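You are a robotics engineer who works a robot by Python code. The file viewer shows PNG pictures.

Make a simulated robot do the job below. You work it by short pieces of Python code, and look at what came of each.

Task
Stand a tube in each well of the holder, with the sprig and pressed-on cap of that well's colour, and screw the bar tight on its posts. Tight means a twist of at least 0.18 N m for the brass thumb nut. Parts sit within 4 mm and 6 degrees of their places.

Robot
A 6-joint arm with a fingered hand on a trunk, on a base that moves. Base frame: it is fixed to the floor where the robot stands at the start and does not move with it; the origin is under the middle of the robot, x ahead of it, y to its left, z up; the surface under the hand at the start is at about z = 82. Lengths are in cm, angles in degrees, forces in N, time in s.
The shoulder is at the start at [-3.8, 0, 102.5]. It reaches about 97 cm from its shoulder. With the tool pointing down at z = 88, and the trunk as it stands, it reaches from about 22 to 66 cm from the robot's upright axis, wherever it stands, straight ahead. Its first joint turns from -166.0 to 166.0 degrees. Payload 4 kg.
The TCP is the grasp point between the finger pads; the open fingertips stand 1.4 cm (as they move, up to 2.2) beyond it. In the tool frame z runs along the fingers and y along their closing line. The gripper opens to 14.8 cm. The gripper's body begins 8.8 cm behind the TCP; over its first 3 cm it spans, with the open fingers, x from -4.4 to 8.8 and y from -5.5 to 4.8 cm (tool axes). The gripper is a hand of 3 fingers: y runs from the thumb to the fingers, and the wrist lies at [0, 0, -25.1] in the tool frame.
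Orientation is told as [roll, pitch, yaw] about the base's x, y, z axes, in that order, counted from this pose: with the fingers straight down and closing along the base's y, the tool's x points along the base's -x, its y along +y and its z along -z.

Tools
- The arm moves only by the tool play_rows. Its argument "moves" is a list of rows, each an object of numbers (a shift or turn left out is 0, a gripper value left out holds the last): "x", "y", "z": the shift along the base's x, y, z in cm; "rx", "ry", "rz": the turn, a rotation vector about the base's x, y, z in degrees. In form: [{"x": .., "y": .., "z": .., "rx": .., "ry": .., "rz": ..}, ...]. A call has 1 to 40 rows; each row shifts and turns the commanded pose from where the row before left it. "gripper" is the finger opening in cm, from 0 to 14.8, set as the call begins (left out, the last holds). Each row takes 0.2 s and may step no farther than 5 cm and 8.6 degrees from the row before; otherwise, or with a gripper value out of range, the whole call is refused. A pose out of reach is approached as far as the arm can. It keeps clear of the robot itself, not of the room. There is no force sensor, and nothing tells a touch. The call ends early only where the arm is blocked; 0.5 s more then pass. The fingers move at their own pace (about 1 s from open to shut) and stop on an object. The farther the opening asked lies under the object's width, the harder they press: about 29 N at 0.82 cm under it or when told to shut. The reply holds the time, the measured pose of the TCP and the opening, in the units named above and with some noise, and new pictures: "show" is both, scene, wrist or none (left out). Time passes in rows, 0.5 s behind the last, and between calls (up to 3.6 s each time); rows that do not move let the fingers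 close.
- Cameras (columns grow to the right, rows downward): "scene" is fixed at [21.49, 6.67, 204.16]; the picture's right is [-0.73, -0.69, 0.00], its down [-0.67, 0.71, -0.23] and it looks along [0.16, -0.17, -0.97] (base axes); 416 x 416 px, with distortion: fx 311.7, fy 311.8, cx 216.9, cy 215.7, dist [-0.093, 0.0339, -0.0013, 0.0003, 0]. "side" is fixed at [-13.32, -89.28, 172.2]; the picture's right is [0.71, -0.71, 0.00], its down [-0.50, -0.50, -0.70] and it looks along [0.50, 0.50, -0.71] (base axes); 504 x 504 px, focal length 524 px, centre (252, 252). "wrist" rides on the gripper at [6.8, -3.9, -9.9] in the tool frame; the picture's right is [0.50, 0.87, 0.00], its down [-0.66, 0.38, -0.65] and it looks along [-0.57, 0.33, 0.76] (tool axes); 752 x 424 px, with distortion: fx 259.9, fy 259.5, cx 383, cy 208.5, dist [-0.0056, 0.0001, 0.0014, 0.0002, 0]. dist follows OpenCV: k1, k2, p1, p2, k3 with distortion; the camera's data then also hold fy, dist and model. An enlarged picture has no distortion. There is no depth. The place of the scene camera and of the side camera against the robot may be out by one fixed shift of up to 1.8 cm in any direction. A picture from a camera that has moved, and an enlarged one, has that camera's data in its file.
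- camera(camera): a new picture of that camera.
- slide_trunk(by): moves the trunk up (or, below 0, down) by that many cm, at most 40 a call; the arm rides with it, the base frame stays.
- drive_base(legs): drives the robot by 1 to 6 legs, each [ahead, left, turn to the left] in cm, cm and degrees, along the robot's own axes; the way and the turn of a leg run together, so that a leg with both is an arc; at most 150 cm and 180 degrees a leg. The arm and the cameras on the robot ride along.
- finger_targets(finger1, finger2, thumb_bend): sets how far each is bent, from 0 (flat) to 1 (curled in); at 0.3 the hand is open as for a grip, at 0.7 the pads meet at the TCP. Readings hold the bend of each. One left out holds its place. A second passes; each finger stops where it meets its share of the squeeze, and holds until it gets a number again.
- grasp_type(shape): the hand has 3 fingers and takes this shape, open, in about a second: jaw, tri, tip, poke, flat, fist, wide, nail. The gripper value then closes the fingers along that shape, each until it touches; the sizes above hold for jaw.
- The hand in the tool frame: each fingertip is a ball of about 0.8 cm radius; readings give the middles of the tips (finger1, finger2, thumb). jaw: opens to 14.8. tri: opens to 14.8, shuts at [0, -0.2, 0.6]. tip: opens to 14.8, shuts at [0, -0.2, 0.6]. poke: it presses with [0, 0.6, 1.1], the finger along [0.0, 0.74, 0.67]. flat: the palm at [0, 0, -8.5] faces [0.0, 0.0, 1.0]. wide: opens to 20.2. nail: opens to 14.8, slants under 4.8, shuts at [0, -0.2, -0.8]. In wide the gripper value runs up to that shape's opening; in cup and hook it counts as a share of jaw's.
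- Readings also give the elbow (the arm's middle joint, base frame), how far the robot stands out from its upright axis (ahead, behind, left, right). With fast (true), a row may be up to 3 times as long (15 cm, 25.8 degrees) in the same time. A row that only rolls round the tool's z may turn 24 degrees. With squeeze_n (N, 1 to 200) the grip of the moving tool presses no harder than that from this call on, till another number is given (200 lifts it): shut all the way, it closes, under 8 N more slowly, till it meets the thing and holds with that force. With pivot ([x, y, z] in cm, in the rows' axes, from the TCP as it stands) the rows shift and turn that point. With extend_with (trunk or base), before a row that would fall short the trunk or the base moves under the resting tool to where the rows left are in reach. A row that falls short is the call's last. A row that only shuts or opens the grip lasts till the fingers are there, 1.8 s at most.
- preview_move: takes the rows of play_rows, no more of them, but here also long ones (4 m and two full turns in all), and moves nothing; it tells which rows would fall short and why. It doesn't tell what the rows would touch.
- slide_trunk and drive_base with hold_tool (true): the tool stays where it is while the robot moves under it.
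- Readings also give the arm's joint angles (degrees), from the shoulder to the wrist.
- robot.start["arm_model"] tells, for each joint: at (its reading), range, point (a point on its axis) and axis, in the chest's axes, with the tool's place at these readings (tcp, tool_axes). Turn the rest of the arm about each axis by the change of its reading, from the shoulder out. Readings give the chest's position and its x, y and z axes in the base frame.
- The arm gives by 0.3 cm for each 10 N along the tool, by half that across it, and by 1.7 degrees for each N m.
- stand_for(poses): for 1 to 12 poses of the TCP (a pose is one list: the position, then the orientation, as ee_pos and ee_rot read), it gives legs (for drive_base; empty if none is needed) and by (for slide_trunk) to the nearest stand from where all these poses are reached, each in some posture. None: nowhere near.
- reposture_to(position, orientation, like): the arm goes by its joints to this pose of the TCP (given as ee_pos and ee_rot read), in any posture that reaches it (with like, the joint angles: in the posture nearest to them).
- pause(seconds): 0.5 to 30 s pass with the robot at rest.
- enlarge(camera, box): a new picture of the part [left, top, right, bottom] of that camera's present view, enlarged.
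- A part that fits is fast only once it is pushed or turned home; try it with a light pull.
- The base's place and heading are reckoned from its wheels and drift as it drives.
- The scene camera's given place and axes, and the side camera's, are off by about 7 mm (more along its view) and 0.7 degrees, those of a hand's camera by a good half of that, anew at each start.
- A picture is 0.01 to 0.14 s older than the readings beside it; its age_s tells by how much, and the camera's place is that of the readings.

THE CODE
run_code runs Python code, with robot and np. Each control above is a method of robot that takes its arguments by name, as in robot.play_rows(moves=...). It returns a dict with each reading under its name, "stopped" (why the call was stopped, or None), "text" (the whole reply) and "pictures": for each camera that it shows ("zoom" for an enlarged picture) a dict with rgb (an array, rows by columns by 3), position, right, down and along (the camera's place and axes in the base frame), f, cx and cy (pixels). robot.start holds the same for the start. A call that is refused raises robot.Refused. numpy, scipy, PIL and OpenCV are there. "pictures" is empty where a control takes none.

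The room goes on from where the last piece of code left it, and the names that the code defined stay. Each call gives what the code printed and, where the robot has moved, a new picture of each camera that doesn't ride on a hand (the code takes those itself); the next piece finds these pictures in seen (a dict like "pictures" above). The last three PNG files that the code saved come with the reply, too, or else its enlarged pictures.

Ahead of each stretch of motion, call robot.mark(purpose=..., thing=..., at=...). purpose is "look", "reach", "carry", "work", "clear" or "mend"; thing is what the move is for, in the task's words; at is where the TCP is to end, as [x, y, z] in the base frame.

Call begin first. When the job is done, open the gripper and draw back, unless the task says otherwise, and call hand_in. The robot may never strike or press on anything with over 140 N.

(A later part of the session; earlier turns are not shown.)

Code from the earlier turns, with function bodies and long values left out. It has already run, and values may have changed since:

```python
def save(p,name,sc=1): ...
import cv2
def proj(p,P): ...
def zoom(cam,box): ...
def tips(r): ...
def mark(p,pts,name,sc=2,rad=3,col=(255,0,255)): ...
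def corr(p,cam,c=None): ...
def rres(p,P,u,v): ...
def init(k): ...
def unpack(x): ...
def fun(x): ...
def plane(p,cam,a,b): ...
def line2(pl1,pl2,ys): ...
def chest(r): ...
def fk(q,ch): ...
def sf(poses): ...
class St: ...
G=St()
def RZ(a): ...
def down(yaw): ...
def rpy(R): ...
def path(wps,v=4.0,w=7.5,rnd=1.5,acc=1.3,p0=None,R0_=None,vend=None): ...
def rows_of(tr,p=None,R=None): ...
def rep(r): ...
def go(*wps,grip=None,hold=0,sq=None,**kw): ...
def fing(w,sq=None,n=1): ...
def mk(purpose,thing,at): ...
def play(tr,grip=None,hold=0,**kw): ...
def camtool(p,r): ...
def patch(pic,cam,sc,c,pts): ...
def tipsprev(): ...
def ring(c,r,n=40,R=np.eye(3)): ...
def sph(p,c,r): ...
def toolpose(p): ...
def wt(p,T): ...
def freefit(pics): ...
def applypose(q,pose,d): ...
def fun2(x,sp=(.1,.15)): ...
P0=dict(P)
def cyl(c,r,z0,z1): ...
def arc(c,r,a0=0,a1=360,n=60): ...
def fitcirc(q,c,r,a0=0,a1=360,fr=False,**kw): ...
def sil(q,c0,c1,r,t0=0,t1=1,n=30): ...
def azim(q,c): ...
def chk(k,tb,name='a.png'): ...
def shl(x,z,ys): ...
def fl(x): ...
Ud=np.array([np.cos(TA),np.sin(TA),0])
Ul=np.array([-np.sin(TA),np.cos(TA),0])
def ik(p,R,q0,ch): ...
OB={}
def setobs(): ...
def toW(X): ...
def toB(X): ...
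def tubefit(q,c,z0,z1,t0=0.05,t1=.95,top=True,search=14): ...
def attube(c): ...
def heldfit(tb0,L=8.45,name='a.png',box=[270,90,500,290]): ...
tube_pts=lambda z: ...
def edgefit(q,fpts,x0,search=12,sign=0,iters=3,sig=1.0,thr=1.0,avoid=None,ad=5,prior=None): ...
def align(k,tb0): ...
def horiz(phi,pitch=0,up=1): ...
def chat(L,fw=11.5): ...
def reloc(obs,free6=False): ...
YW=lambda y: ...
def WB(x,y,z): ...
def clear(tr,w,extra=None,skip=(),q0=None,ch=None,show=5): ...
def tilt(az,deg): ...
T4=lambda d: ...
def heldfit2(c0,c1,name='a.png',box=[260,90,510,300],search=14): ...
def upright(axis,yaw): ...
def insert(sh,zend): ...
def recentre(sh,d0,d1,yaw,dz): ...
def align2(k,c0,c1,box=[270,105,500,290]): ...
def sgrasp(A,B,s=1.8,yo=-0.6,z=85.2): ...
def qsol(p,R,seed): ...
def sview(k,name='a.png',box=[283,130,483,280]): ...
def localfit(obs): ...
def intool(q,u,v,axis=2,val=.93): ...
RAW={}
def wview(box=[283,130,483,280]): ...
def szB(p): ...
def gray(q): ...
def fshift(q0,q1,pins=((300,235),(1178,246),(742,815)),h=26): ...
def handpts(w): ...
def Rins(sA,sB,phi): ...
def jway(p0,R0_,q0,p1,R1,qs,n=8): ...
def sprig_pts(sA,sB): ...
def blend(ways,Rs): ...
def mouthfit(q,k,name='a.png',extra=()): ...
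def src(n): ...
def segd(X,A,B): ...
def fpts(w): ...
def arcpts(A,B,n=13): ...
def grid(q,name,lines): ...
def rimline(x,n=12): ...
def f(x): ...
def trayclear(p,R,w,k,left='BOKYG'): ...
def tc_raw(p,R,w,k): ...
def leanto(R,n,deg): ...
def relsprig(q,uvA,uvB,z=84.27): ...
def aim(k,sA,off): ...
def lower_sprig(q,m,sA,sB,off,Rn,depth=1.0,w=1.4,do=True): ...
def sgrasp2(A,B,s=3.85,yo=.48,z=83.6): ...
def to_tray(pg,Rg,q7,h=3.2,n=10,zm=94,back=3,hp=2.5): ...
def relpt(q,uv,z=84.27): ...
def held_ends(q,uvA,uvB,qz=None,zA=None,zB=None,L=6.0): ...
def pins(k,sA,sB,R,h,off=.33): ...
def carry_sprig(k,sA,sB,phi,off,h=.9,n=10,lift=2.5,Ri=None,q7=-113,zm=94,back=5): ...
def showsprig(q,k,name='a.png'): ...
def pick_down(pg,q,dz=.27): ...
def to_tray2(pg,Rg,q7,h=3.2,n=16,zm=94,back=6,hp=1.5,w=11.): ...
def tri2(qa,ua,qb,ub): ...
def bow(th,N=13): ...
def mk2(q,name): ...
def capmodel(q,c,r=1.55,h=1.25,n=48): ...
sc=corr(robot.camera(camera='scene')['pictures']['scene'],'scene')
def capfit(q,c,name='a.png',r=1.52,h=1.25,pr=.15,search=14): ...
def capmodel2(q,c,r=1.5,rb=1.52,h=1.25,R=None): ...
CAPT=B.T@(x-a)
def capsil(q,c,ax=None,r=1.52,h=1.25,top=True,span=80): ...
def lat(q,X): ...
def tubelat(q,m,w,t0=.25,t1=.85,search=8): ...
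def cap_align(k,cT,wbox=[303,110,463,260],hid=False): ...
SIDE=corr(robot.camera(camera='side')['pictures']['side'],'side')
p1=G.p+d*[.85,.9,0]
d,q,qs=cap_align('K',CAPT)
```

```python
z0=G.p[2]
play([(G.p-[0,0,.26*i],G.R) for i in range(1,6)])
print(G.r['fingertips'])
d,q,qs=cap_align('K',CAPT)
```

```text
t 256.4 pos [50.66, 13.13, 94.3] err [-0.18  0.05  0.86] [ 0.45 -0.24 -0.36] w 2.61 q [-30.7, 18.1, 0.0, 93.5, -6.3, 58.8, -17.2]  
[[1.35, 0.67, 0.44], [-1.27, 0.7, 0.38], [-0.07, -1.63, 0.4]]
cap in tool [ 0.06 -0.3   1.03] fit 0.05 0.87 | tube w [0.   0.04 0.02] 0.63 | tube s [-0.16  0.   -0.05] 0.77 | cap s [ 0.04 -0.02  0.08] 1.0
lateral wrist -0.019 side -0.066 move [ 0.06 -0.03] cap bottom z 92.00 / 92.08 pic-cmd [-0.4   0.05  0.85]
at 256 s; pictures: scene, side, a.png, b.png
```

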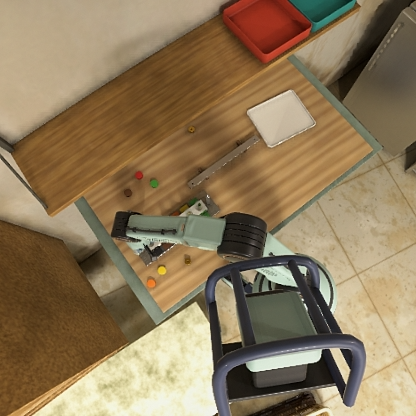

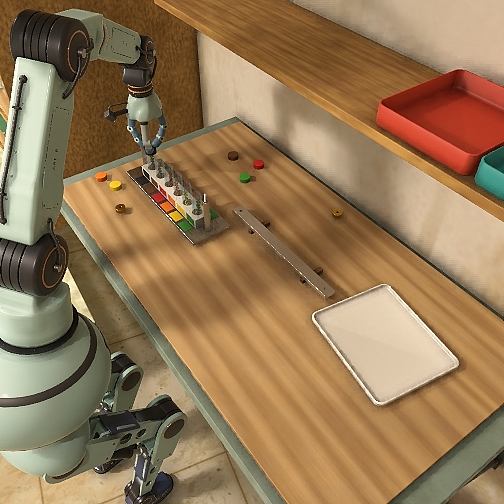

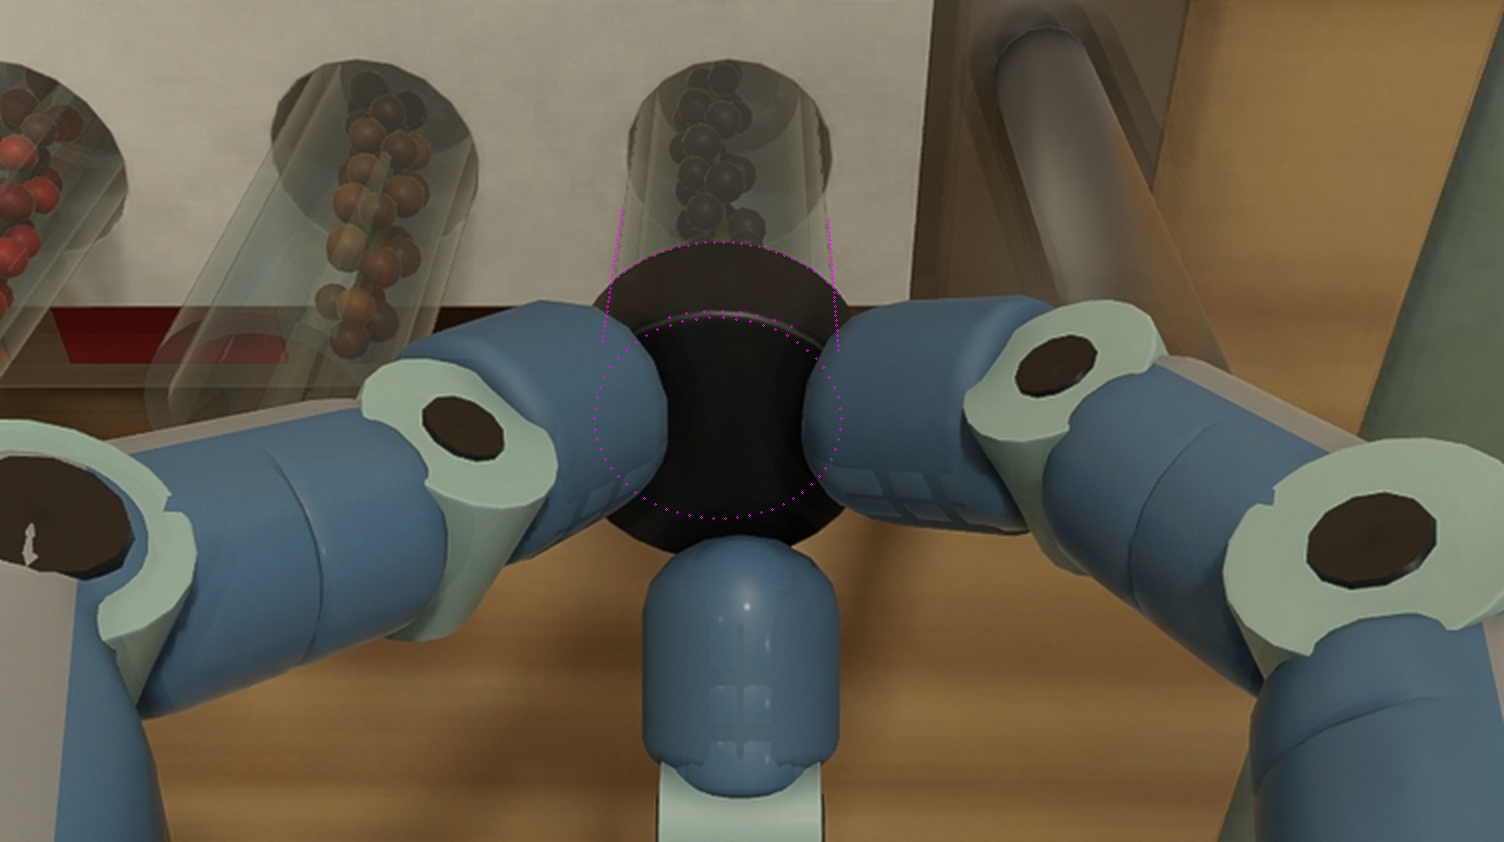

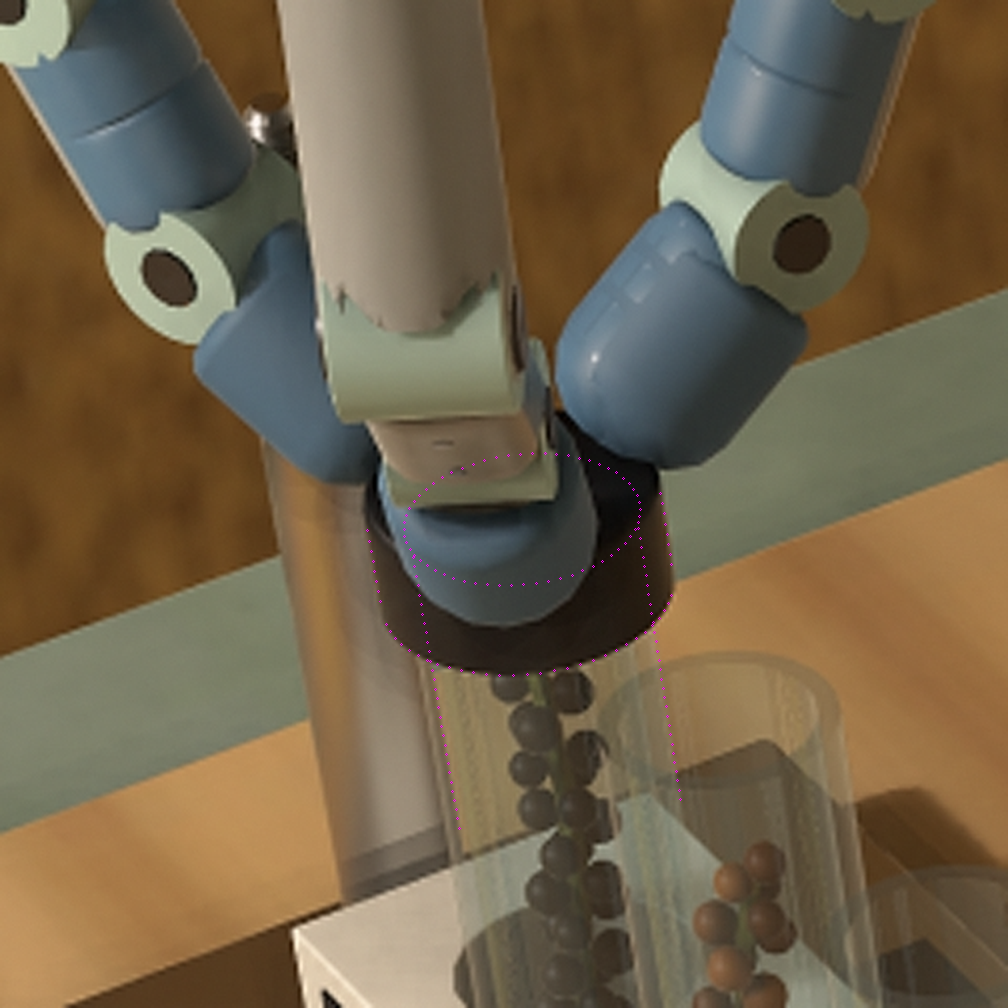

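```python
def side_at(k,half=20,z=91.):
    u,v=proj(SIDE,np.r_[P0['w'+k][:2],z]);return szB(corr(zoom('side',[u-half,v-half,u+half,v+half]),'side'))
def shift_at(q0,q1,X,hw=22,hh=22,s=30):
    u,v=proj(q0,X).astype(int);g0,g1=q0['rgb'].astype(np.float32),q1['rgb'].astype(np.float32)
    T=g0[v-hh:v+hh,u-hw:u+hw];S=g1[v-hh-s:v+hh+s,u-hw-s:u+hw+s];m=cv2.matchTemplate(S,T,cv2.TM_CCOEFF_NORMED);j=np.unravel_index(m.argmax(),m.shape)
    k_=np.linalg.norm(proj(q0,X+[0,0,1.])-proj(q0,X));return round(-(j[0]-s)/k_,2),round(float(m.max()),2)
s0=side_at('K');zp=G.p[2]
play([(G.p+[0,0,.4*i],G.R) for i in range(1,4)])
s1=side_at('K');wk=toB(P0['wK'])
print('sprig rose',shift_at(s0,s1,np.r_[wk[:2],88.8]),'cap rose',shift_at(s0,s1,np.r_[wk[:2],92.3]-1.2*lat(s0,wk)[0],hw=80,hh=18))
save(np.hstack([s0['rgb'],s1['rgb']]),'a.png',1)
```

```text
t 257.3 pos [50.6, 13.13, 94.83] err [-0.24  0.05  0.19] [ 0.22 -0.05 -0.26] w 2.6 q [-30.7, 17.8, 0.0, 93.1, -6.2, 59.7, -17.4]  
sprig rose (np.float64(0.38), 0.91) cap rose (np.float64(0.41), 0.98)
at 257 s; pictures: scene, side, a.png
```

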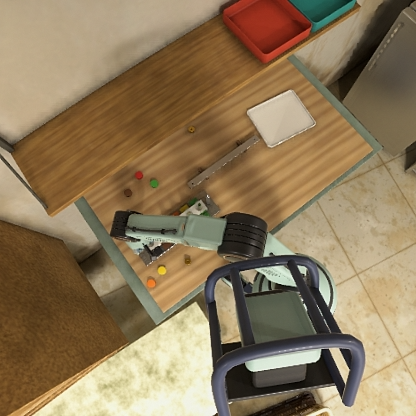

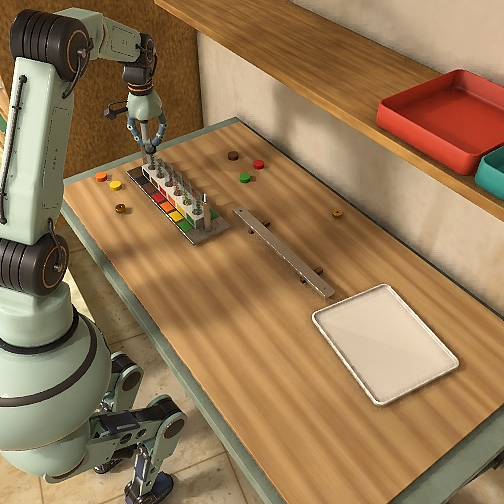

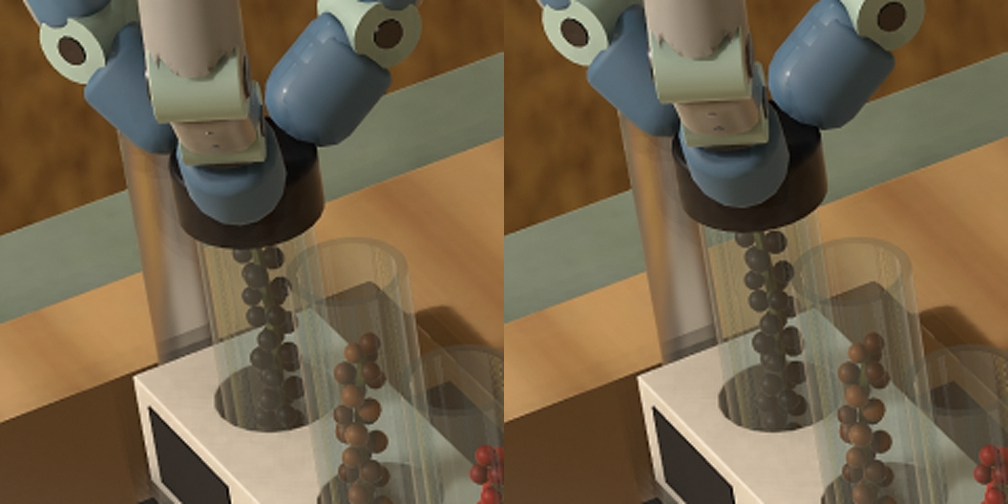

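```python
play([(G.p-[0,0,.25*i],G.R) for i in range(1,3)])
mk('clear','black cap',G.p+[0,0,3]);fing(4.4)
OB.pop('cK',None);OB['tK']=(*OB['tK'][:2],1.53,93.3)
def capworld(k):
    "top centre of a lying cap from both fixed cameras"
    c0=P0['c'+k];out=[]
    for cam,half in(('side',14),('scene',12)):
        u,v=proj(SIDE if cam=='side' else sc,c0);q=corr(zoom(cam,[u-half,v-half,u+half,v+half]),cam)
        x,e,fr,E=edgefit(q,lambda x:capmodel(q,[x[0],x[1],84.58],1.51),c0[:2],search=20,thr=.8,iters=4);out.append((x,round(fr,2)))
    return out
for k in 'BRGYO': print(k,P0['c'+k],capworld(k))
def to_far(pg,Rg,zlow=88.3,h=2.6,up=97.3,fw=6.5):
    p0=np.r_[G.p[:2],up];p1=p0+fw*Ud+(pg-p0)@Ul*Ul*.15;p2=p1+2.5*Ud+(pg-p0)@Ul*Ul*.15;p2[2]=zlow+1
    p3=pg-5*Ud;p3[2]=zlow
    return path([(p0,None,2),(p1,None),(p2,Rg),(p3,None),(pg+[0,0,h],None,2)],rnd=1.3)
pg=np.r_[toB(P0['cB'])[:2],85.0];Rg=G.R
for zl in(88.3,87.5):
    tr=to_far(pg,Rg,zl);Q,b,e=clear(tr,4.4,show=7)
```

```text
t 258.0 pos [50.66, 13.14, 94.31] err [-0.18  0.06  0.17] [ 0.3  -0.11 -0.26] w 2.6 q [-30.7, 18.1, 0.0, 93.4, -6.2, 59.1, -17.3]  
t 259.2 pos [50.65, 13.13, 94.26] err [-0.19  0.05  0.12] [ 0.22 -0.05 -0.26] w 4.41 q [-30.7, 18.1, 0.0, 93.5, -6.2, 59.1, -17.3]  
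B [73.15  4.26 84.58] [(array([73.26,  4.33]), 0.69), (array([73.16,  4.32]), 0.71)]
R [75.26 -3.98 84.58] [(array([75.37, -3.93]), 0.64), (array([75.27, -3.93]), 0.93)]
G [68.07 -5.72 84.58] [(array([68.14, -5.68]), 0.6), (array([68.05, -5.65]), 0.93)]
Y [41.21 16.61 84.58] [(array([41.21, 16.69]), 0.67), (array([41.18, 16.65]), 0.85)]
O [40.78 22.81 84.58] [(array([40.79, 22.91]), 0.58), (array([40.76, 22.85]), 0.89)]
12 rows; ikerr 0.00 far 70.7 qmin [-31.  18.  37.  -6.  61. -36.] qmax [-15.  53.  92.  -3.  79. -18.] dq 9.0 [('studL', (0.05, 0)), ('postL', (0.38, 0)), ('tK', (0.68, 0)), ('tB', (0.86, 0)), ('cB', (1.72, 10)), ('shelf', (2.4, 8)), ('table', (2.8, 11))]
12 rows; ikerr 0.00 far 70.7 qmin [-31.  18.  37.  -6.  60. -36.] qmax [-15.  53.  92.  -3.  79. -18.] dq 9.4 [('studL', (0.06, 0)), ('postL', (0.39, 0)), ('tK', (0.69, 0)), ('tB', (0.87, 0)), ('cB', (1.45, 9)), ('shelf', (2.57, 4)), ('table', (2.75, 9))]
at 259 s; pictures: scene, side, 468_zoom.png, 469_zoom.png, 470_zoom.png
```

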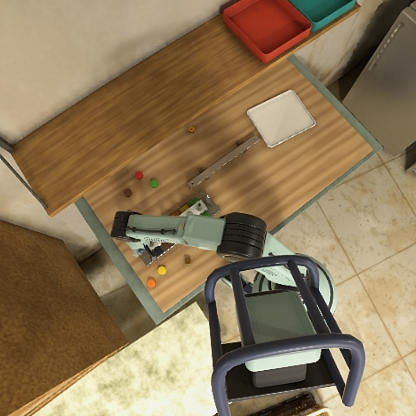

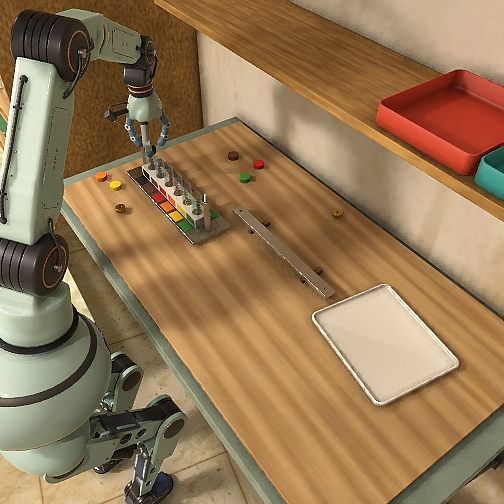

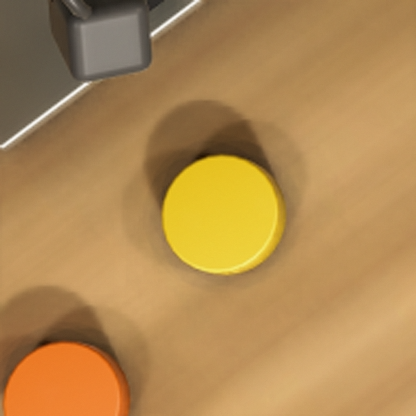

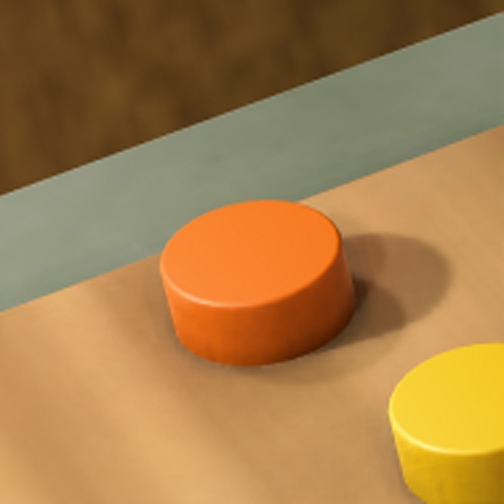

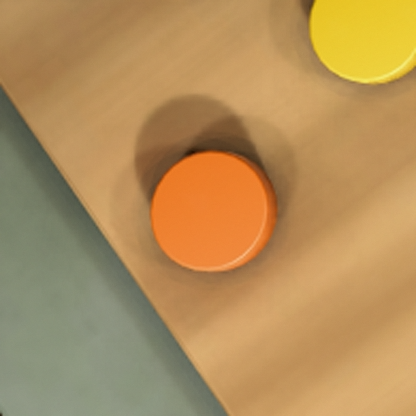

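```python
for k,c_ in dict(B=(73.19,4.32),R=(75.3,-3.93),G=(68.08,-5.66),Y=(41.19,16.66),O=(40.77,22.87)).items(): P0['c'+k]=np.array([*c_,84.58])
def to_far(pg,Rg,zlow=88.3,h=2.6,up=98,fw=6.5):
    p0=np.r_[G.p[:2],up]-.4*Ul;p1=p0+fw*Ud+(pg-p0)@Ul*Ul*.2-[0,0,.7];p2=p1+2.5*Ud+(pg-p0)@Ul*Ul*.15;p2[2]=zlow+1
    p3=pg-5*Ud;p3[2]=zlow
    return path([(np.r_[G.p[:2],G.p[2]+1.5]-.15*Ul,None,1.5),(p0,None,2),(p1,None),(p2,Rg),(p3,None),(pg+[0,0,h],None,2)],rnd=1.0,v=3.6)
pg=np.r_[toB(P0['cB'])[:2],85.0];Rg=G.R
tr=to_far(pg,Rg);Q,b,e=clear(tr,4.4,show=7)
print([clear(tr[i:i+1],4.4,show=0)[1]['studL'][0] for i in range(6)])
pv=robot.preview_move(moves=rows_of(tr));print(pv['text'][:80])
assert b['shelf'][0]>1.8 and b['studL'][0]>0 and 'every row' in pv['text']
mk('reach','brown cap',pg)
play(tr)
def capsee(k):
    q=wview([283,100,483,250]);a,B=toolpose(RAW[id(q)]);c=capfit(q,toB(P0['c'+k])+(a-G.p)*[0,0,1],r=1.505,pr=.3,search=22)
    print('pic-cmd',a-G.p,'cap cmd',c-a+G.p,'in tool',B.T@(c-a));return c-a+G.p
cc=capsee('B')
```

```text
13 rows; ikerr 0.00 far 70.7 qmin [-31.  17.  37.  -6.  60. -36.] qmax [-15.  54.  92.  -3.  79. -18.] dq 9.0 [('studL', (0.11, 0)), ('postL', (0.44, 0)), ('tK', (0.74, 0)), ('tB', (0.82, 0)), ('cB', (1.73, 11)), ('shelf', (2.25, 4)), ('table', (2.8, 12))]
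[0.11, 0.67, 1.42, 2.93, 4.44, 4.34]
every row is in reach
fingertips at the last pose, as now bent (base frame): [[7
t 262.1 pos [72.1, 5.33, 87.82] err [-0.37  0.06  0.22] [ 0.28  0.03 -0.26] w 4.35 q [-14.8, 52.1, 0.0, 39.5, -2.5, 77.9, -35.7]  
cap [72.66  5.26 84.68] 0.21 0.88
pic-cmd [-0.37  0.07  0.14] cap cmd [73.03  5.19 84.54] in tool [-0.51  0.28  3.06]
at 262 s; pictures: scene, side, a.png
```

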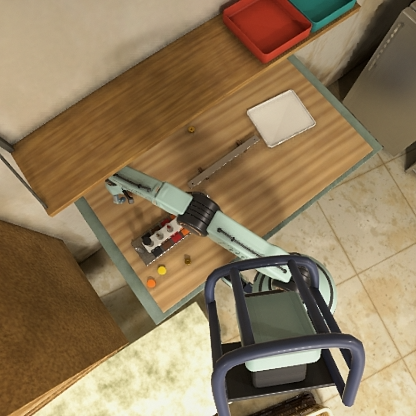

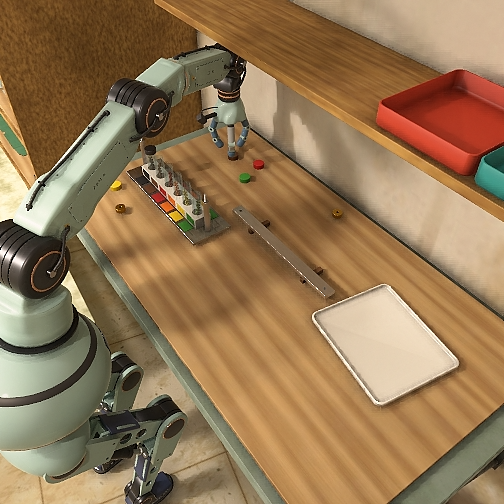

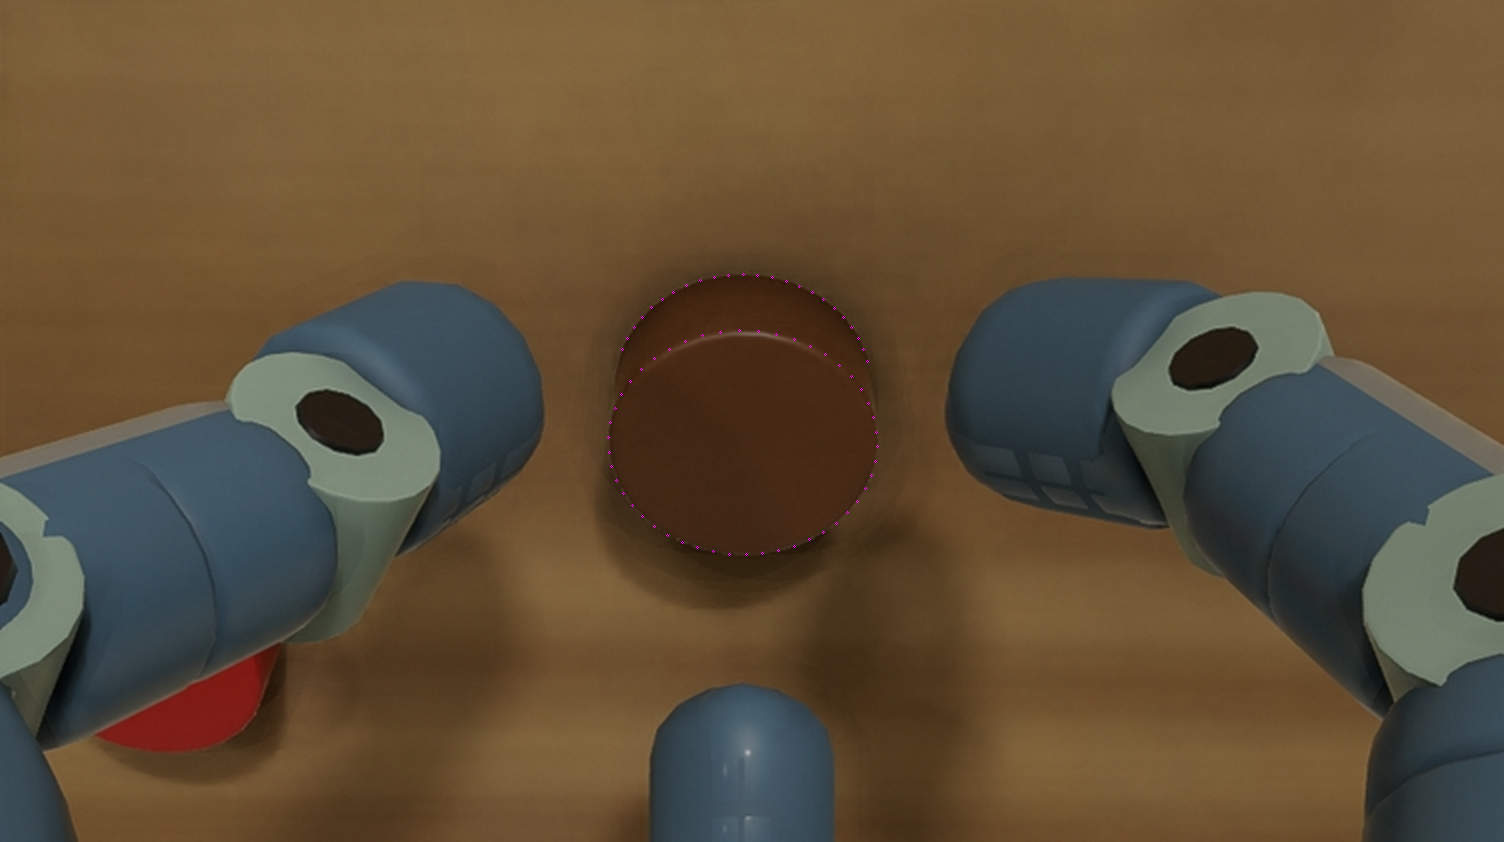

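```python
def cap_pick(k,cc,zt=.5):
    pg=np.r_[cc[:2],cc[2]+zt]
    mk('reach',CN[k]+' cap',pg)
    play(path([(pg+[0,0,1.3],None,1.2),(pg,None,.7)],rnd=.4))
    q0=wview();a,B=toolpose(RAW[id(q0)]);c=capfit(q0,a+B@[0,0,zt],name='b.png',r=1.505,pr=.3);t=B.T@(c-a);print('before closing, in tool',t)
    return t
def cap_grab(k):
    fing(0,sq=15);print(G.r['fingertips'])
    mk('carry',CN[k]+' cap',np.r_[toB(P0['w'+k])[:2],94.3])
    go((G.p+[0,0,2.6],None,1.5))
    q=wview();a,B=toolpose(RAW[id(q)]);best=None
    for c0 in([0,-.2,1.05],[0,0,.5],[.1,-.3,1.05],[0,.1,1.05]):
        x,e,fr,E=edgefit(q,lambda x:capmodel2(q,x),a+B@c0,search=10,thr=.5,prior=np.array([2,2,.3]))
        if best is None or fr>best[2]: best=(x,e,fr)
    x,e,fr=best;mark(q,np.vstack([capmodel2(q,x)[0],arc(x,1.5)[0]]),'a.png',rad=1);print('held',B.T@(x-a),round(e,2),round(fr,2));return B.T@(x-a)
CN=dict(K='black',B='brown',R='red',O='orange',Y='yellow',G='green')
t=cap_pick('B',cc)
if np.hypot(*t[:2])<.3 and .3<t[2]<.75: CAPT=cap_grab('B')
```

```text
t 263.2 pos [72.69, 5.25, 85.38] err [-0.34  0.06  0.34] [ 0.22 -0.05 -0.26] w 4.35 q [-14.5, 55.0, 0.0, 37.9, -2.5, 76.6, -35.9]  
cap [72.53  5.24 84.61] 0.24 0.85
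before closing, in tool [ 0.08 -0.02  0.62]
t 264.7 pos [72.74, 5.22, 85.61] err [-0.29  0.03  0.57] [ 0.39 -0.31 -0.36] w 2.55 q [-14.5, 54.7, 0.0, 37.9, -2.5, 76.7, -35.9]  
[[1.44, 0.83, 0.45], [-1.43, 0.65, 0.39], [0.02, -1.66, 0.43]]
t 265.7 pos [72.58, 5.07, 87.83] err [-0.45 -0.12  0.19] [ 0.23 -0.19 -0.36] w 2.46 q [-14.5, 53.5, 0.0, 36.7, -2.5, 79.2, -36.0]  
held [ 0.12 -0.24  1.06] 0.15 0.76
at 266 s; pictures: scene, side, b.png, a.png
```

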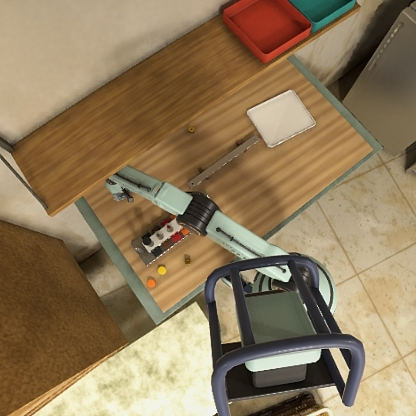

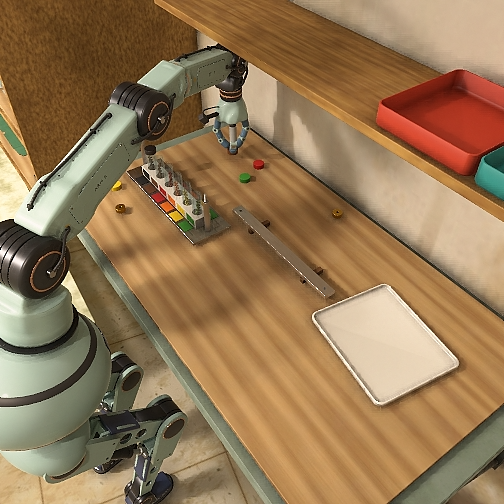

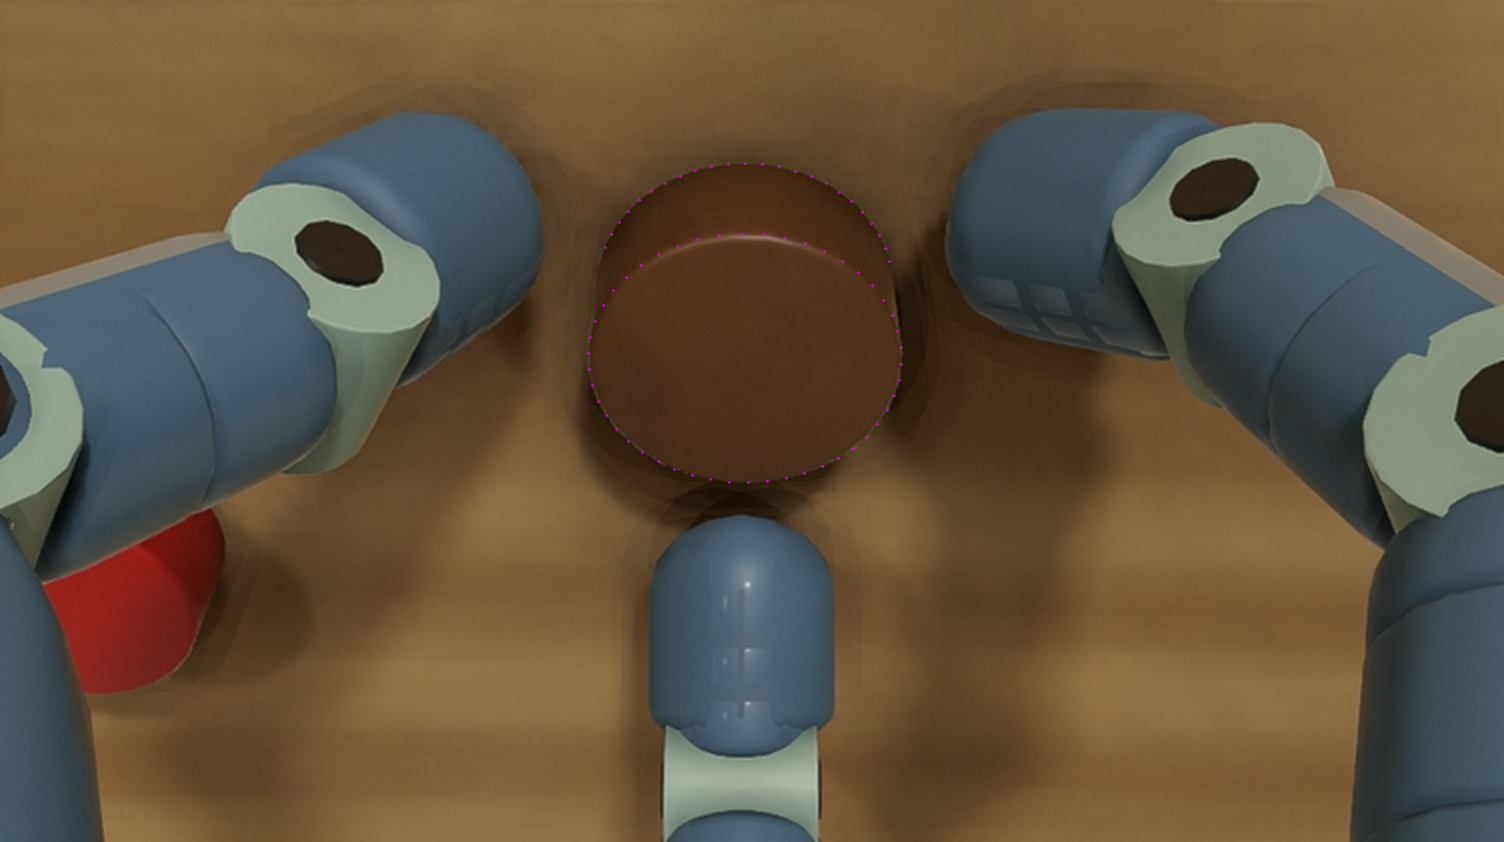

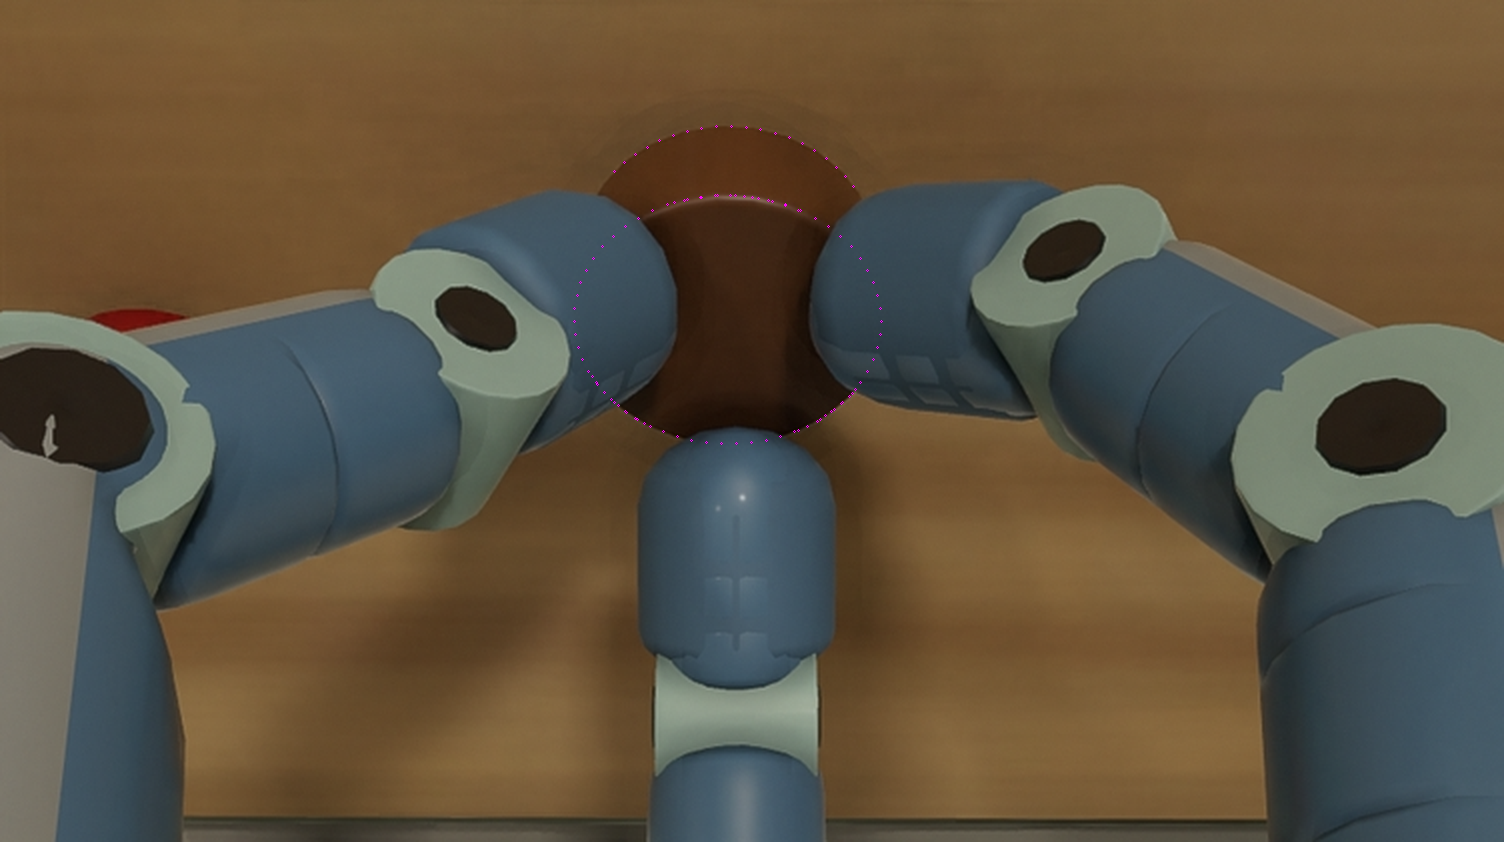

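```python
COFF=np.array([.48,.03,0]);ZH=96.1
def cap_hover(k,cT,Rg):
    ho=np.r_[(toB(P0['w'+k])-Rg@cT+COFF)[:2],ZH+cT[2]-1.03];return ho
def from_far(ho,Rg,zlow=88.3,up=98.3):
    dl=(G.p-ho)@Ul*Ul
    p0=G.p-4*Ud-.2*dl;p0[2]=zlow;p2=ho+9.5*Ud+.35*dl;p2[2]=zlow+1.5;p1=ho+6.5*Ud+.2*dl;p1[2]=up-1.2
    return path([(p0,None),(p2,Rg),(p1,None),(np.r_[ho[:2],up],None,2.5),(ho,None,1)],rnd=1.0,v=3.6)
CAPX=np.array([[.1,-.3,1.25,1.75]])
ho=cap_hover('B',CAPT,Rg);tr=from_far(ho,Rg);Q,b,e=clear(tr,2.5,extra=CAPX,show=7)
assert b['shelf'][0]>1.8
mk('carry','brown cap',ho-[0,0,1.9]);play(tr)
d,q,qs=cap_align('B',CAPT)
```

```text
12 rows; ikerr 0.00 far 70.4 qmin [-26.  13.  39.  -6.  60. -36.] qmax [-15.  52.  97.  -3.  78. -22.] dq 13.2 [('tB', (0.13, 11)), ('cB', (0.2, 0)), ('table', (1.5, 0)), ('tK', (1.51, 11)), ('tR', (2.14, 11)), ('shelf', (2.21, 6)), ('studL', (4.11, 11))]
t 268.5 pos [49.7, 8.73, 96.19] err [-0.47  0.17  0.06] [ 0.16 -0.13 -0.36] w 2.46 q [-26.6, 12.7, 0.0, 98.3, -5.4, 59.3, -21.8]  
cap in tool [ 0.12 -0.23  1.06] fit 0.25 0.76 | tube w [0.15 0.   0.02] 1.02 | tube s [-0.02  0.01  0.02] 0.83 | cap s [ 0.04 -0.02 -0.  ] 0.83
lateral wrist 0.003 side -0.112 move [ 0.12 -0.02] cap bottom z 93.85 / 93.85 pic-cmd [-0.54  0.11  0.03]
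at 269 s; pictures: scene, side, a.png, b.png
```

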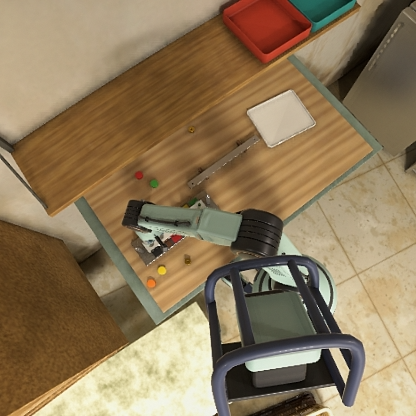

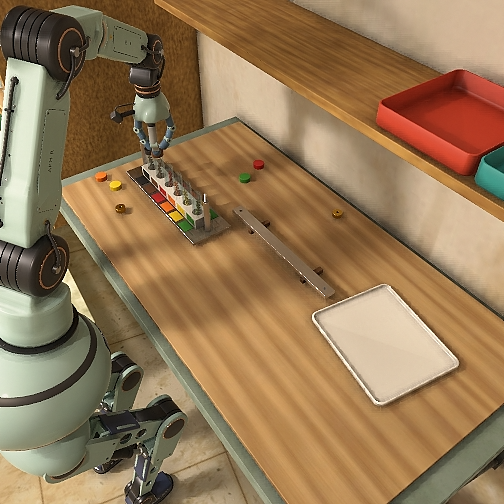

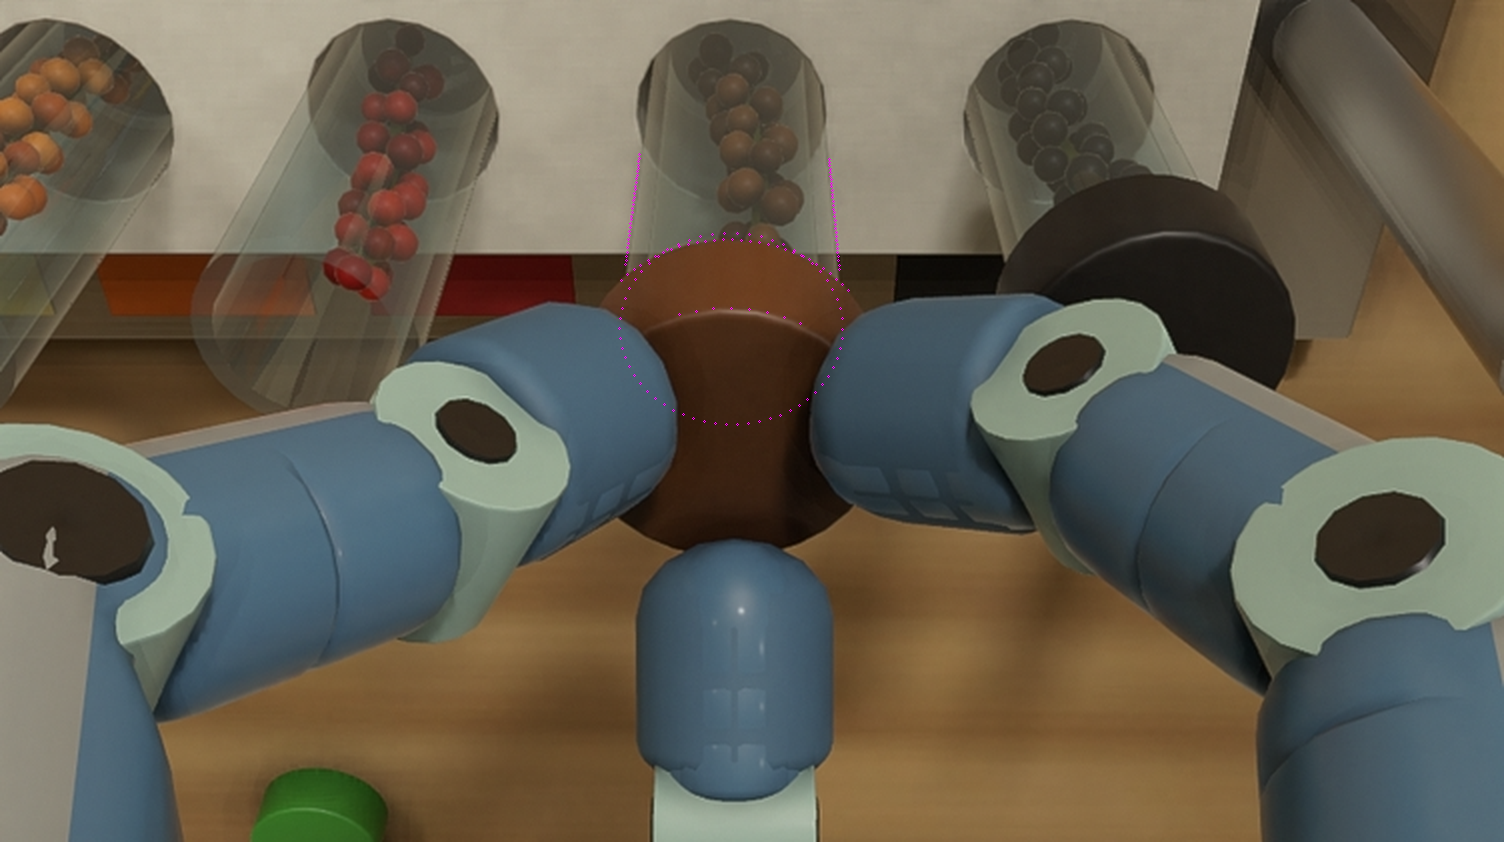

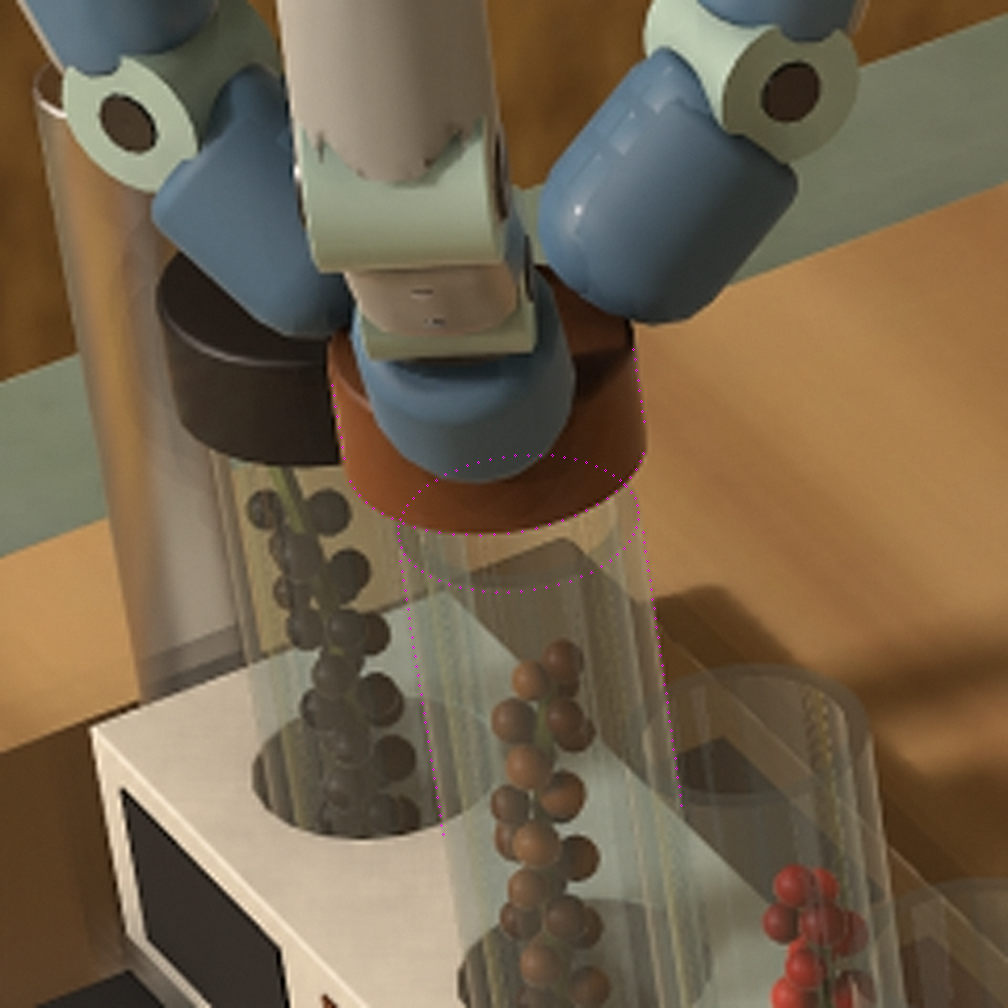

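```python
def cap_enter(k,d,zb):
    "zb: measured height of the skirt's edge"
    e0=G.r['ee_pos'][2]-G.p[2];p1=G.p+d;D=zb-92.55
    mk('work',CN[k]+' cap',p1-[0,0,D+.5])
    play([(p1-[0,0,D*t],G.R) for t in(.2,.42,.62,.81,1.)])
    e1=G.r['ee_pos'][2]-G.p[2];print('z give',round(e1-e0,2));return e1-e0
def cap_press(k):
    e0=G.r['ee_pos'][2]-G.p[2]
    play([(G.p-[0,0,.26*i],G.R) for i in range(1,6)]);e1=G.r['ee_pos'][2]-G.p[2];print('press give',round(e1-e0,2),'tcp z',G.r['ee_pos'][2])
    s0=side_at(k);play([(G.p+[0,0,.4*i],G.R) for i in range(1,4)])
    s1=side_at(k);wk=toB(P0['w'+k])
    a_,b_=shift_at(s0,s1,np.r_[wk[:2],88.8]),shift_at(s0,s1,np.r_[wk[:2],92.3]-1.2*lat(s0,wk)[0],hw=80,hh=18)
    print('sprig rose',a_,'cap rose',b_);save(np.hstack([s0['rgb'],s1['rgb']]),'c.png',1);return a_[0],b_[0]
def cap_release(k,w=4.4):
    play([(G.p-[0,0,.25*i],G.R) for i in range(1,3)])
    mk('clear',CN[k]+' cap',G.p+[0,0,3]);fing(w)
    OB.pop('c'+k,None);OB['t'+k]=(*OB['t'+k][:2],1.53,93.3)
g_=cap_enter('B',d,93.85)
d,q,qs=cap_align('B',CAPT)
```

```text
t 269.8 pos [49.95, 8.62, 94.88] err [-0.34  0.08  0.05] [ 0.23 -0.19 -0.36] w 2.46 q [-26.3, 13.8, 0.0, 98.8, -5.4, 57.6, -22.0]  
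z give -0.01
cap in tool [ 0.12 -0.23  1.06] fit 0.18 0.82 | tube w [ 0.08 -0.   -0.  ] 0.9 | tube s [-0.21  0.06 -0.09] 0.78 | cap s [-0.06  0.04 -0.01] 0.98
lateral wrist -0.025 side -0.043 move [ 0.03 -0.03] cap bottom z 92.62 / 92.61 pic-cmd [-0.3   0.02  0.1 ]
at 270 s; pictures: scene, side, a.png, b.png
```

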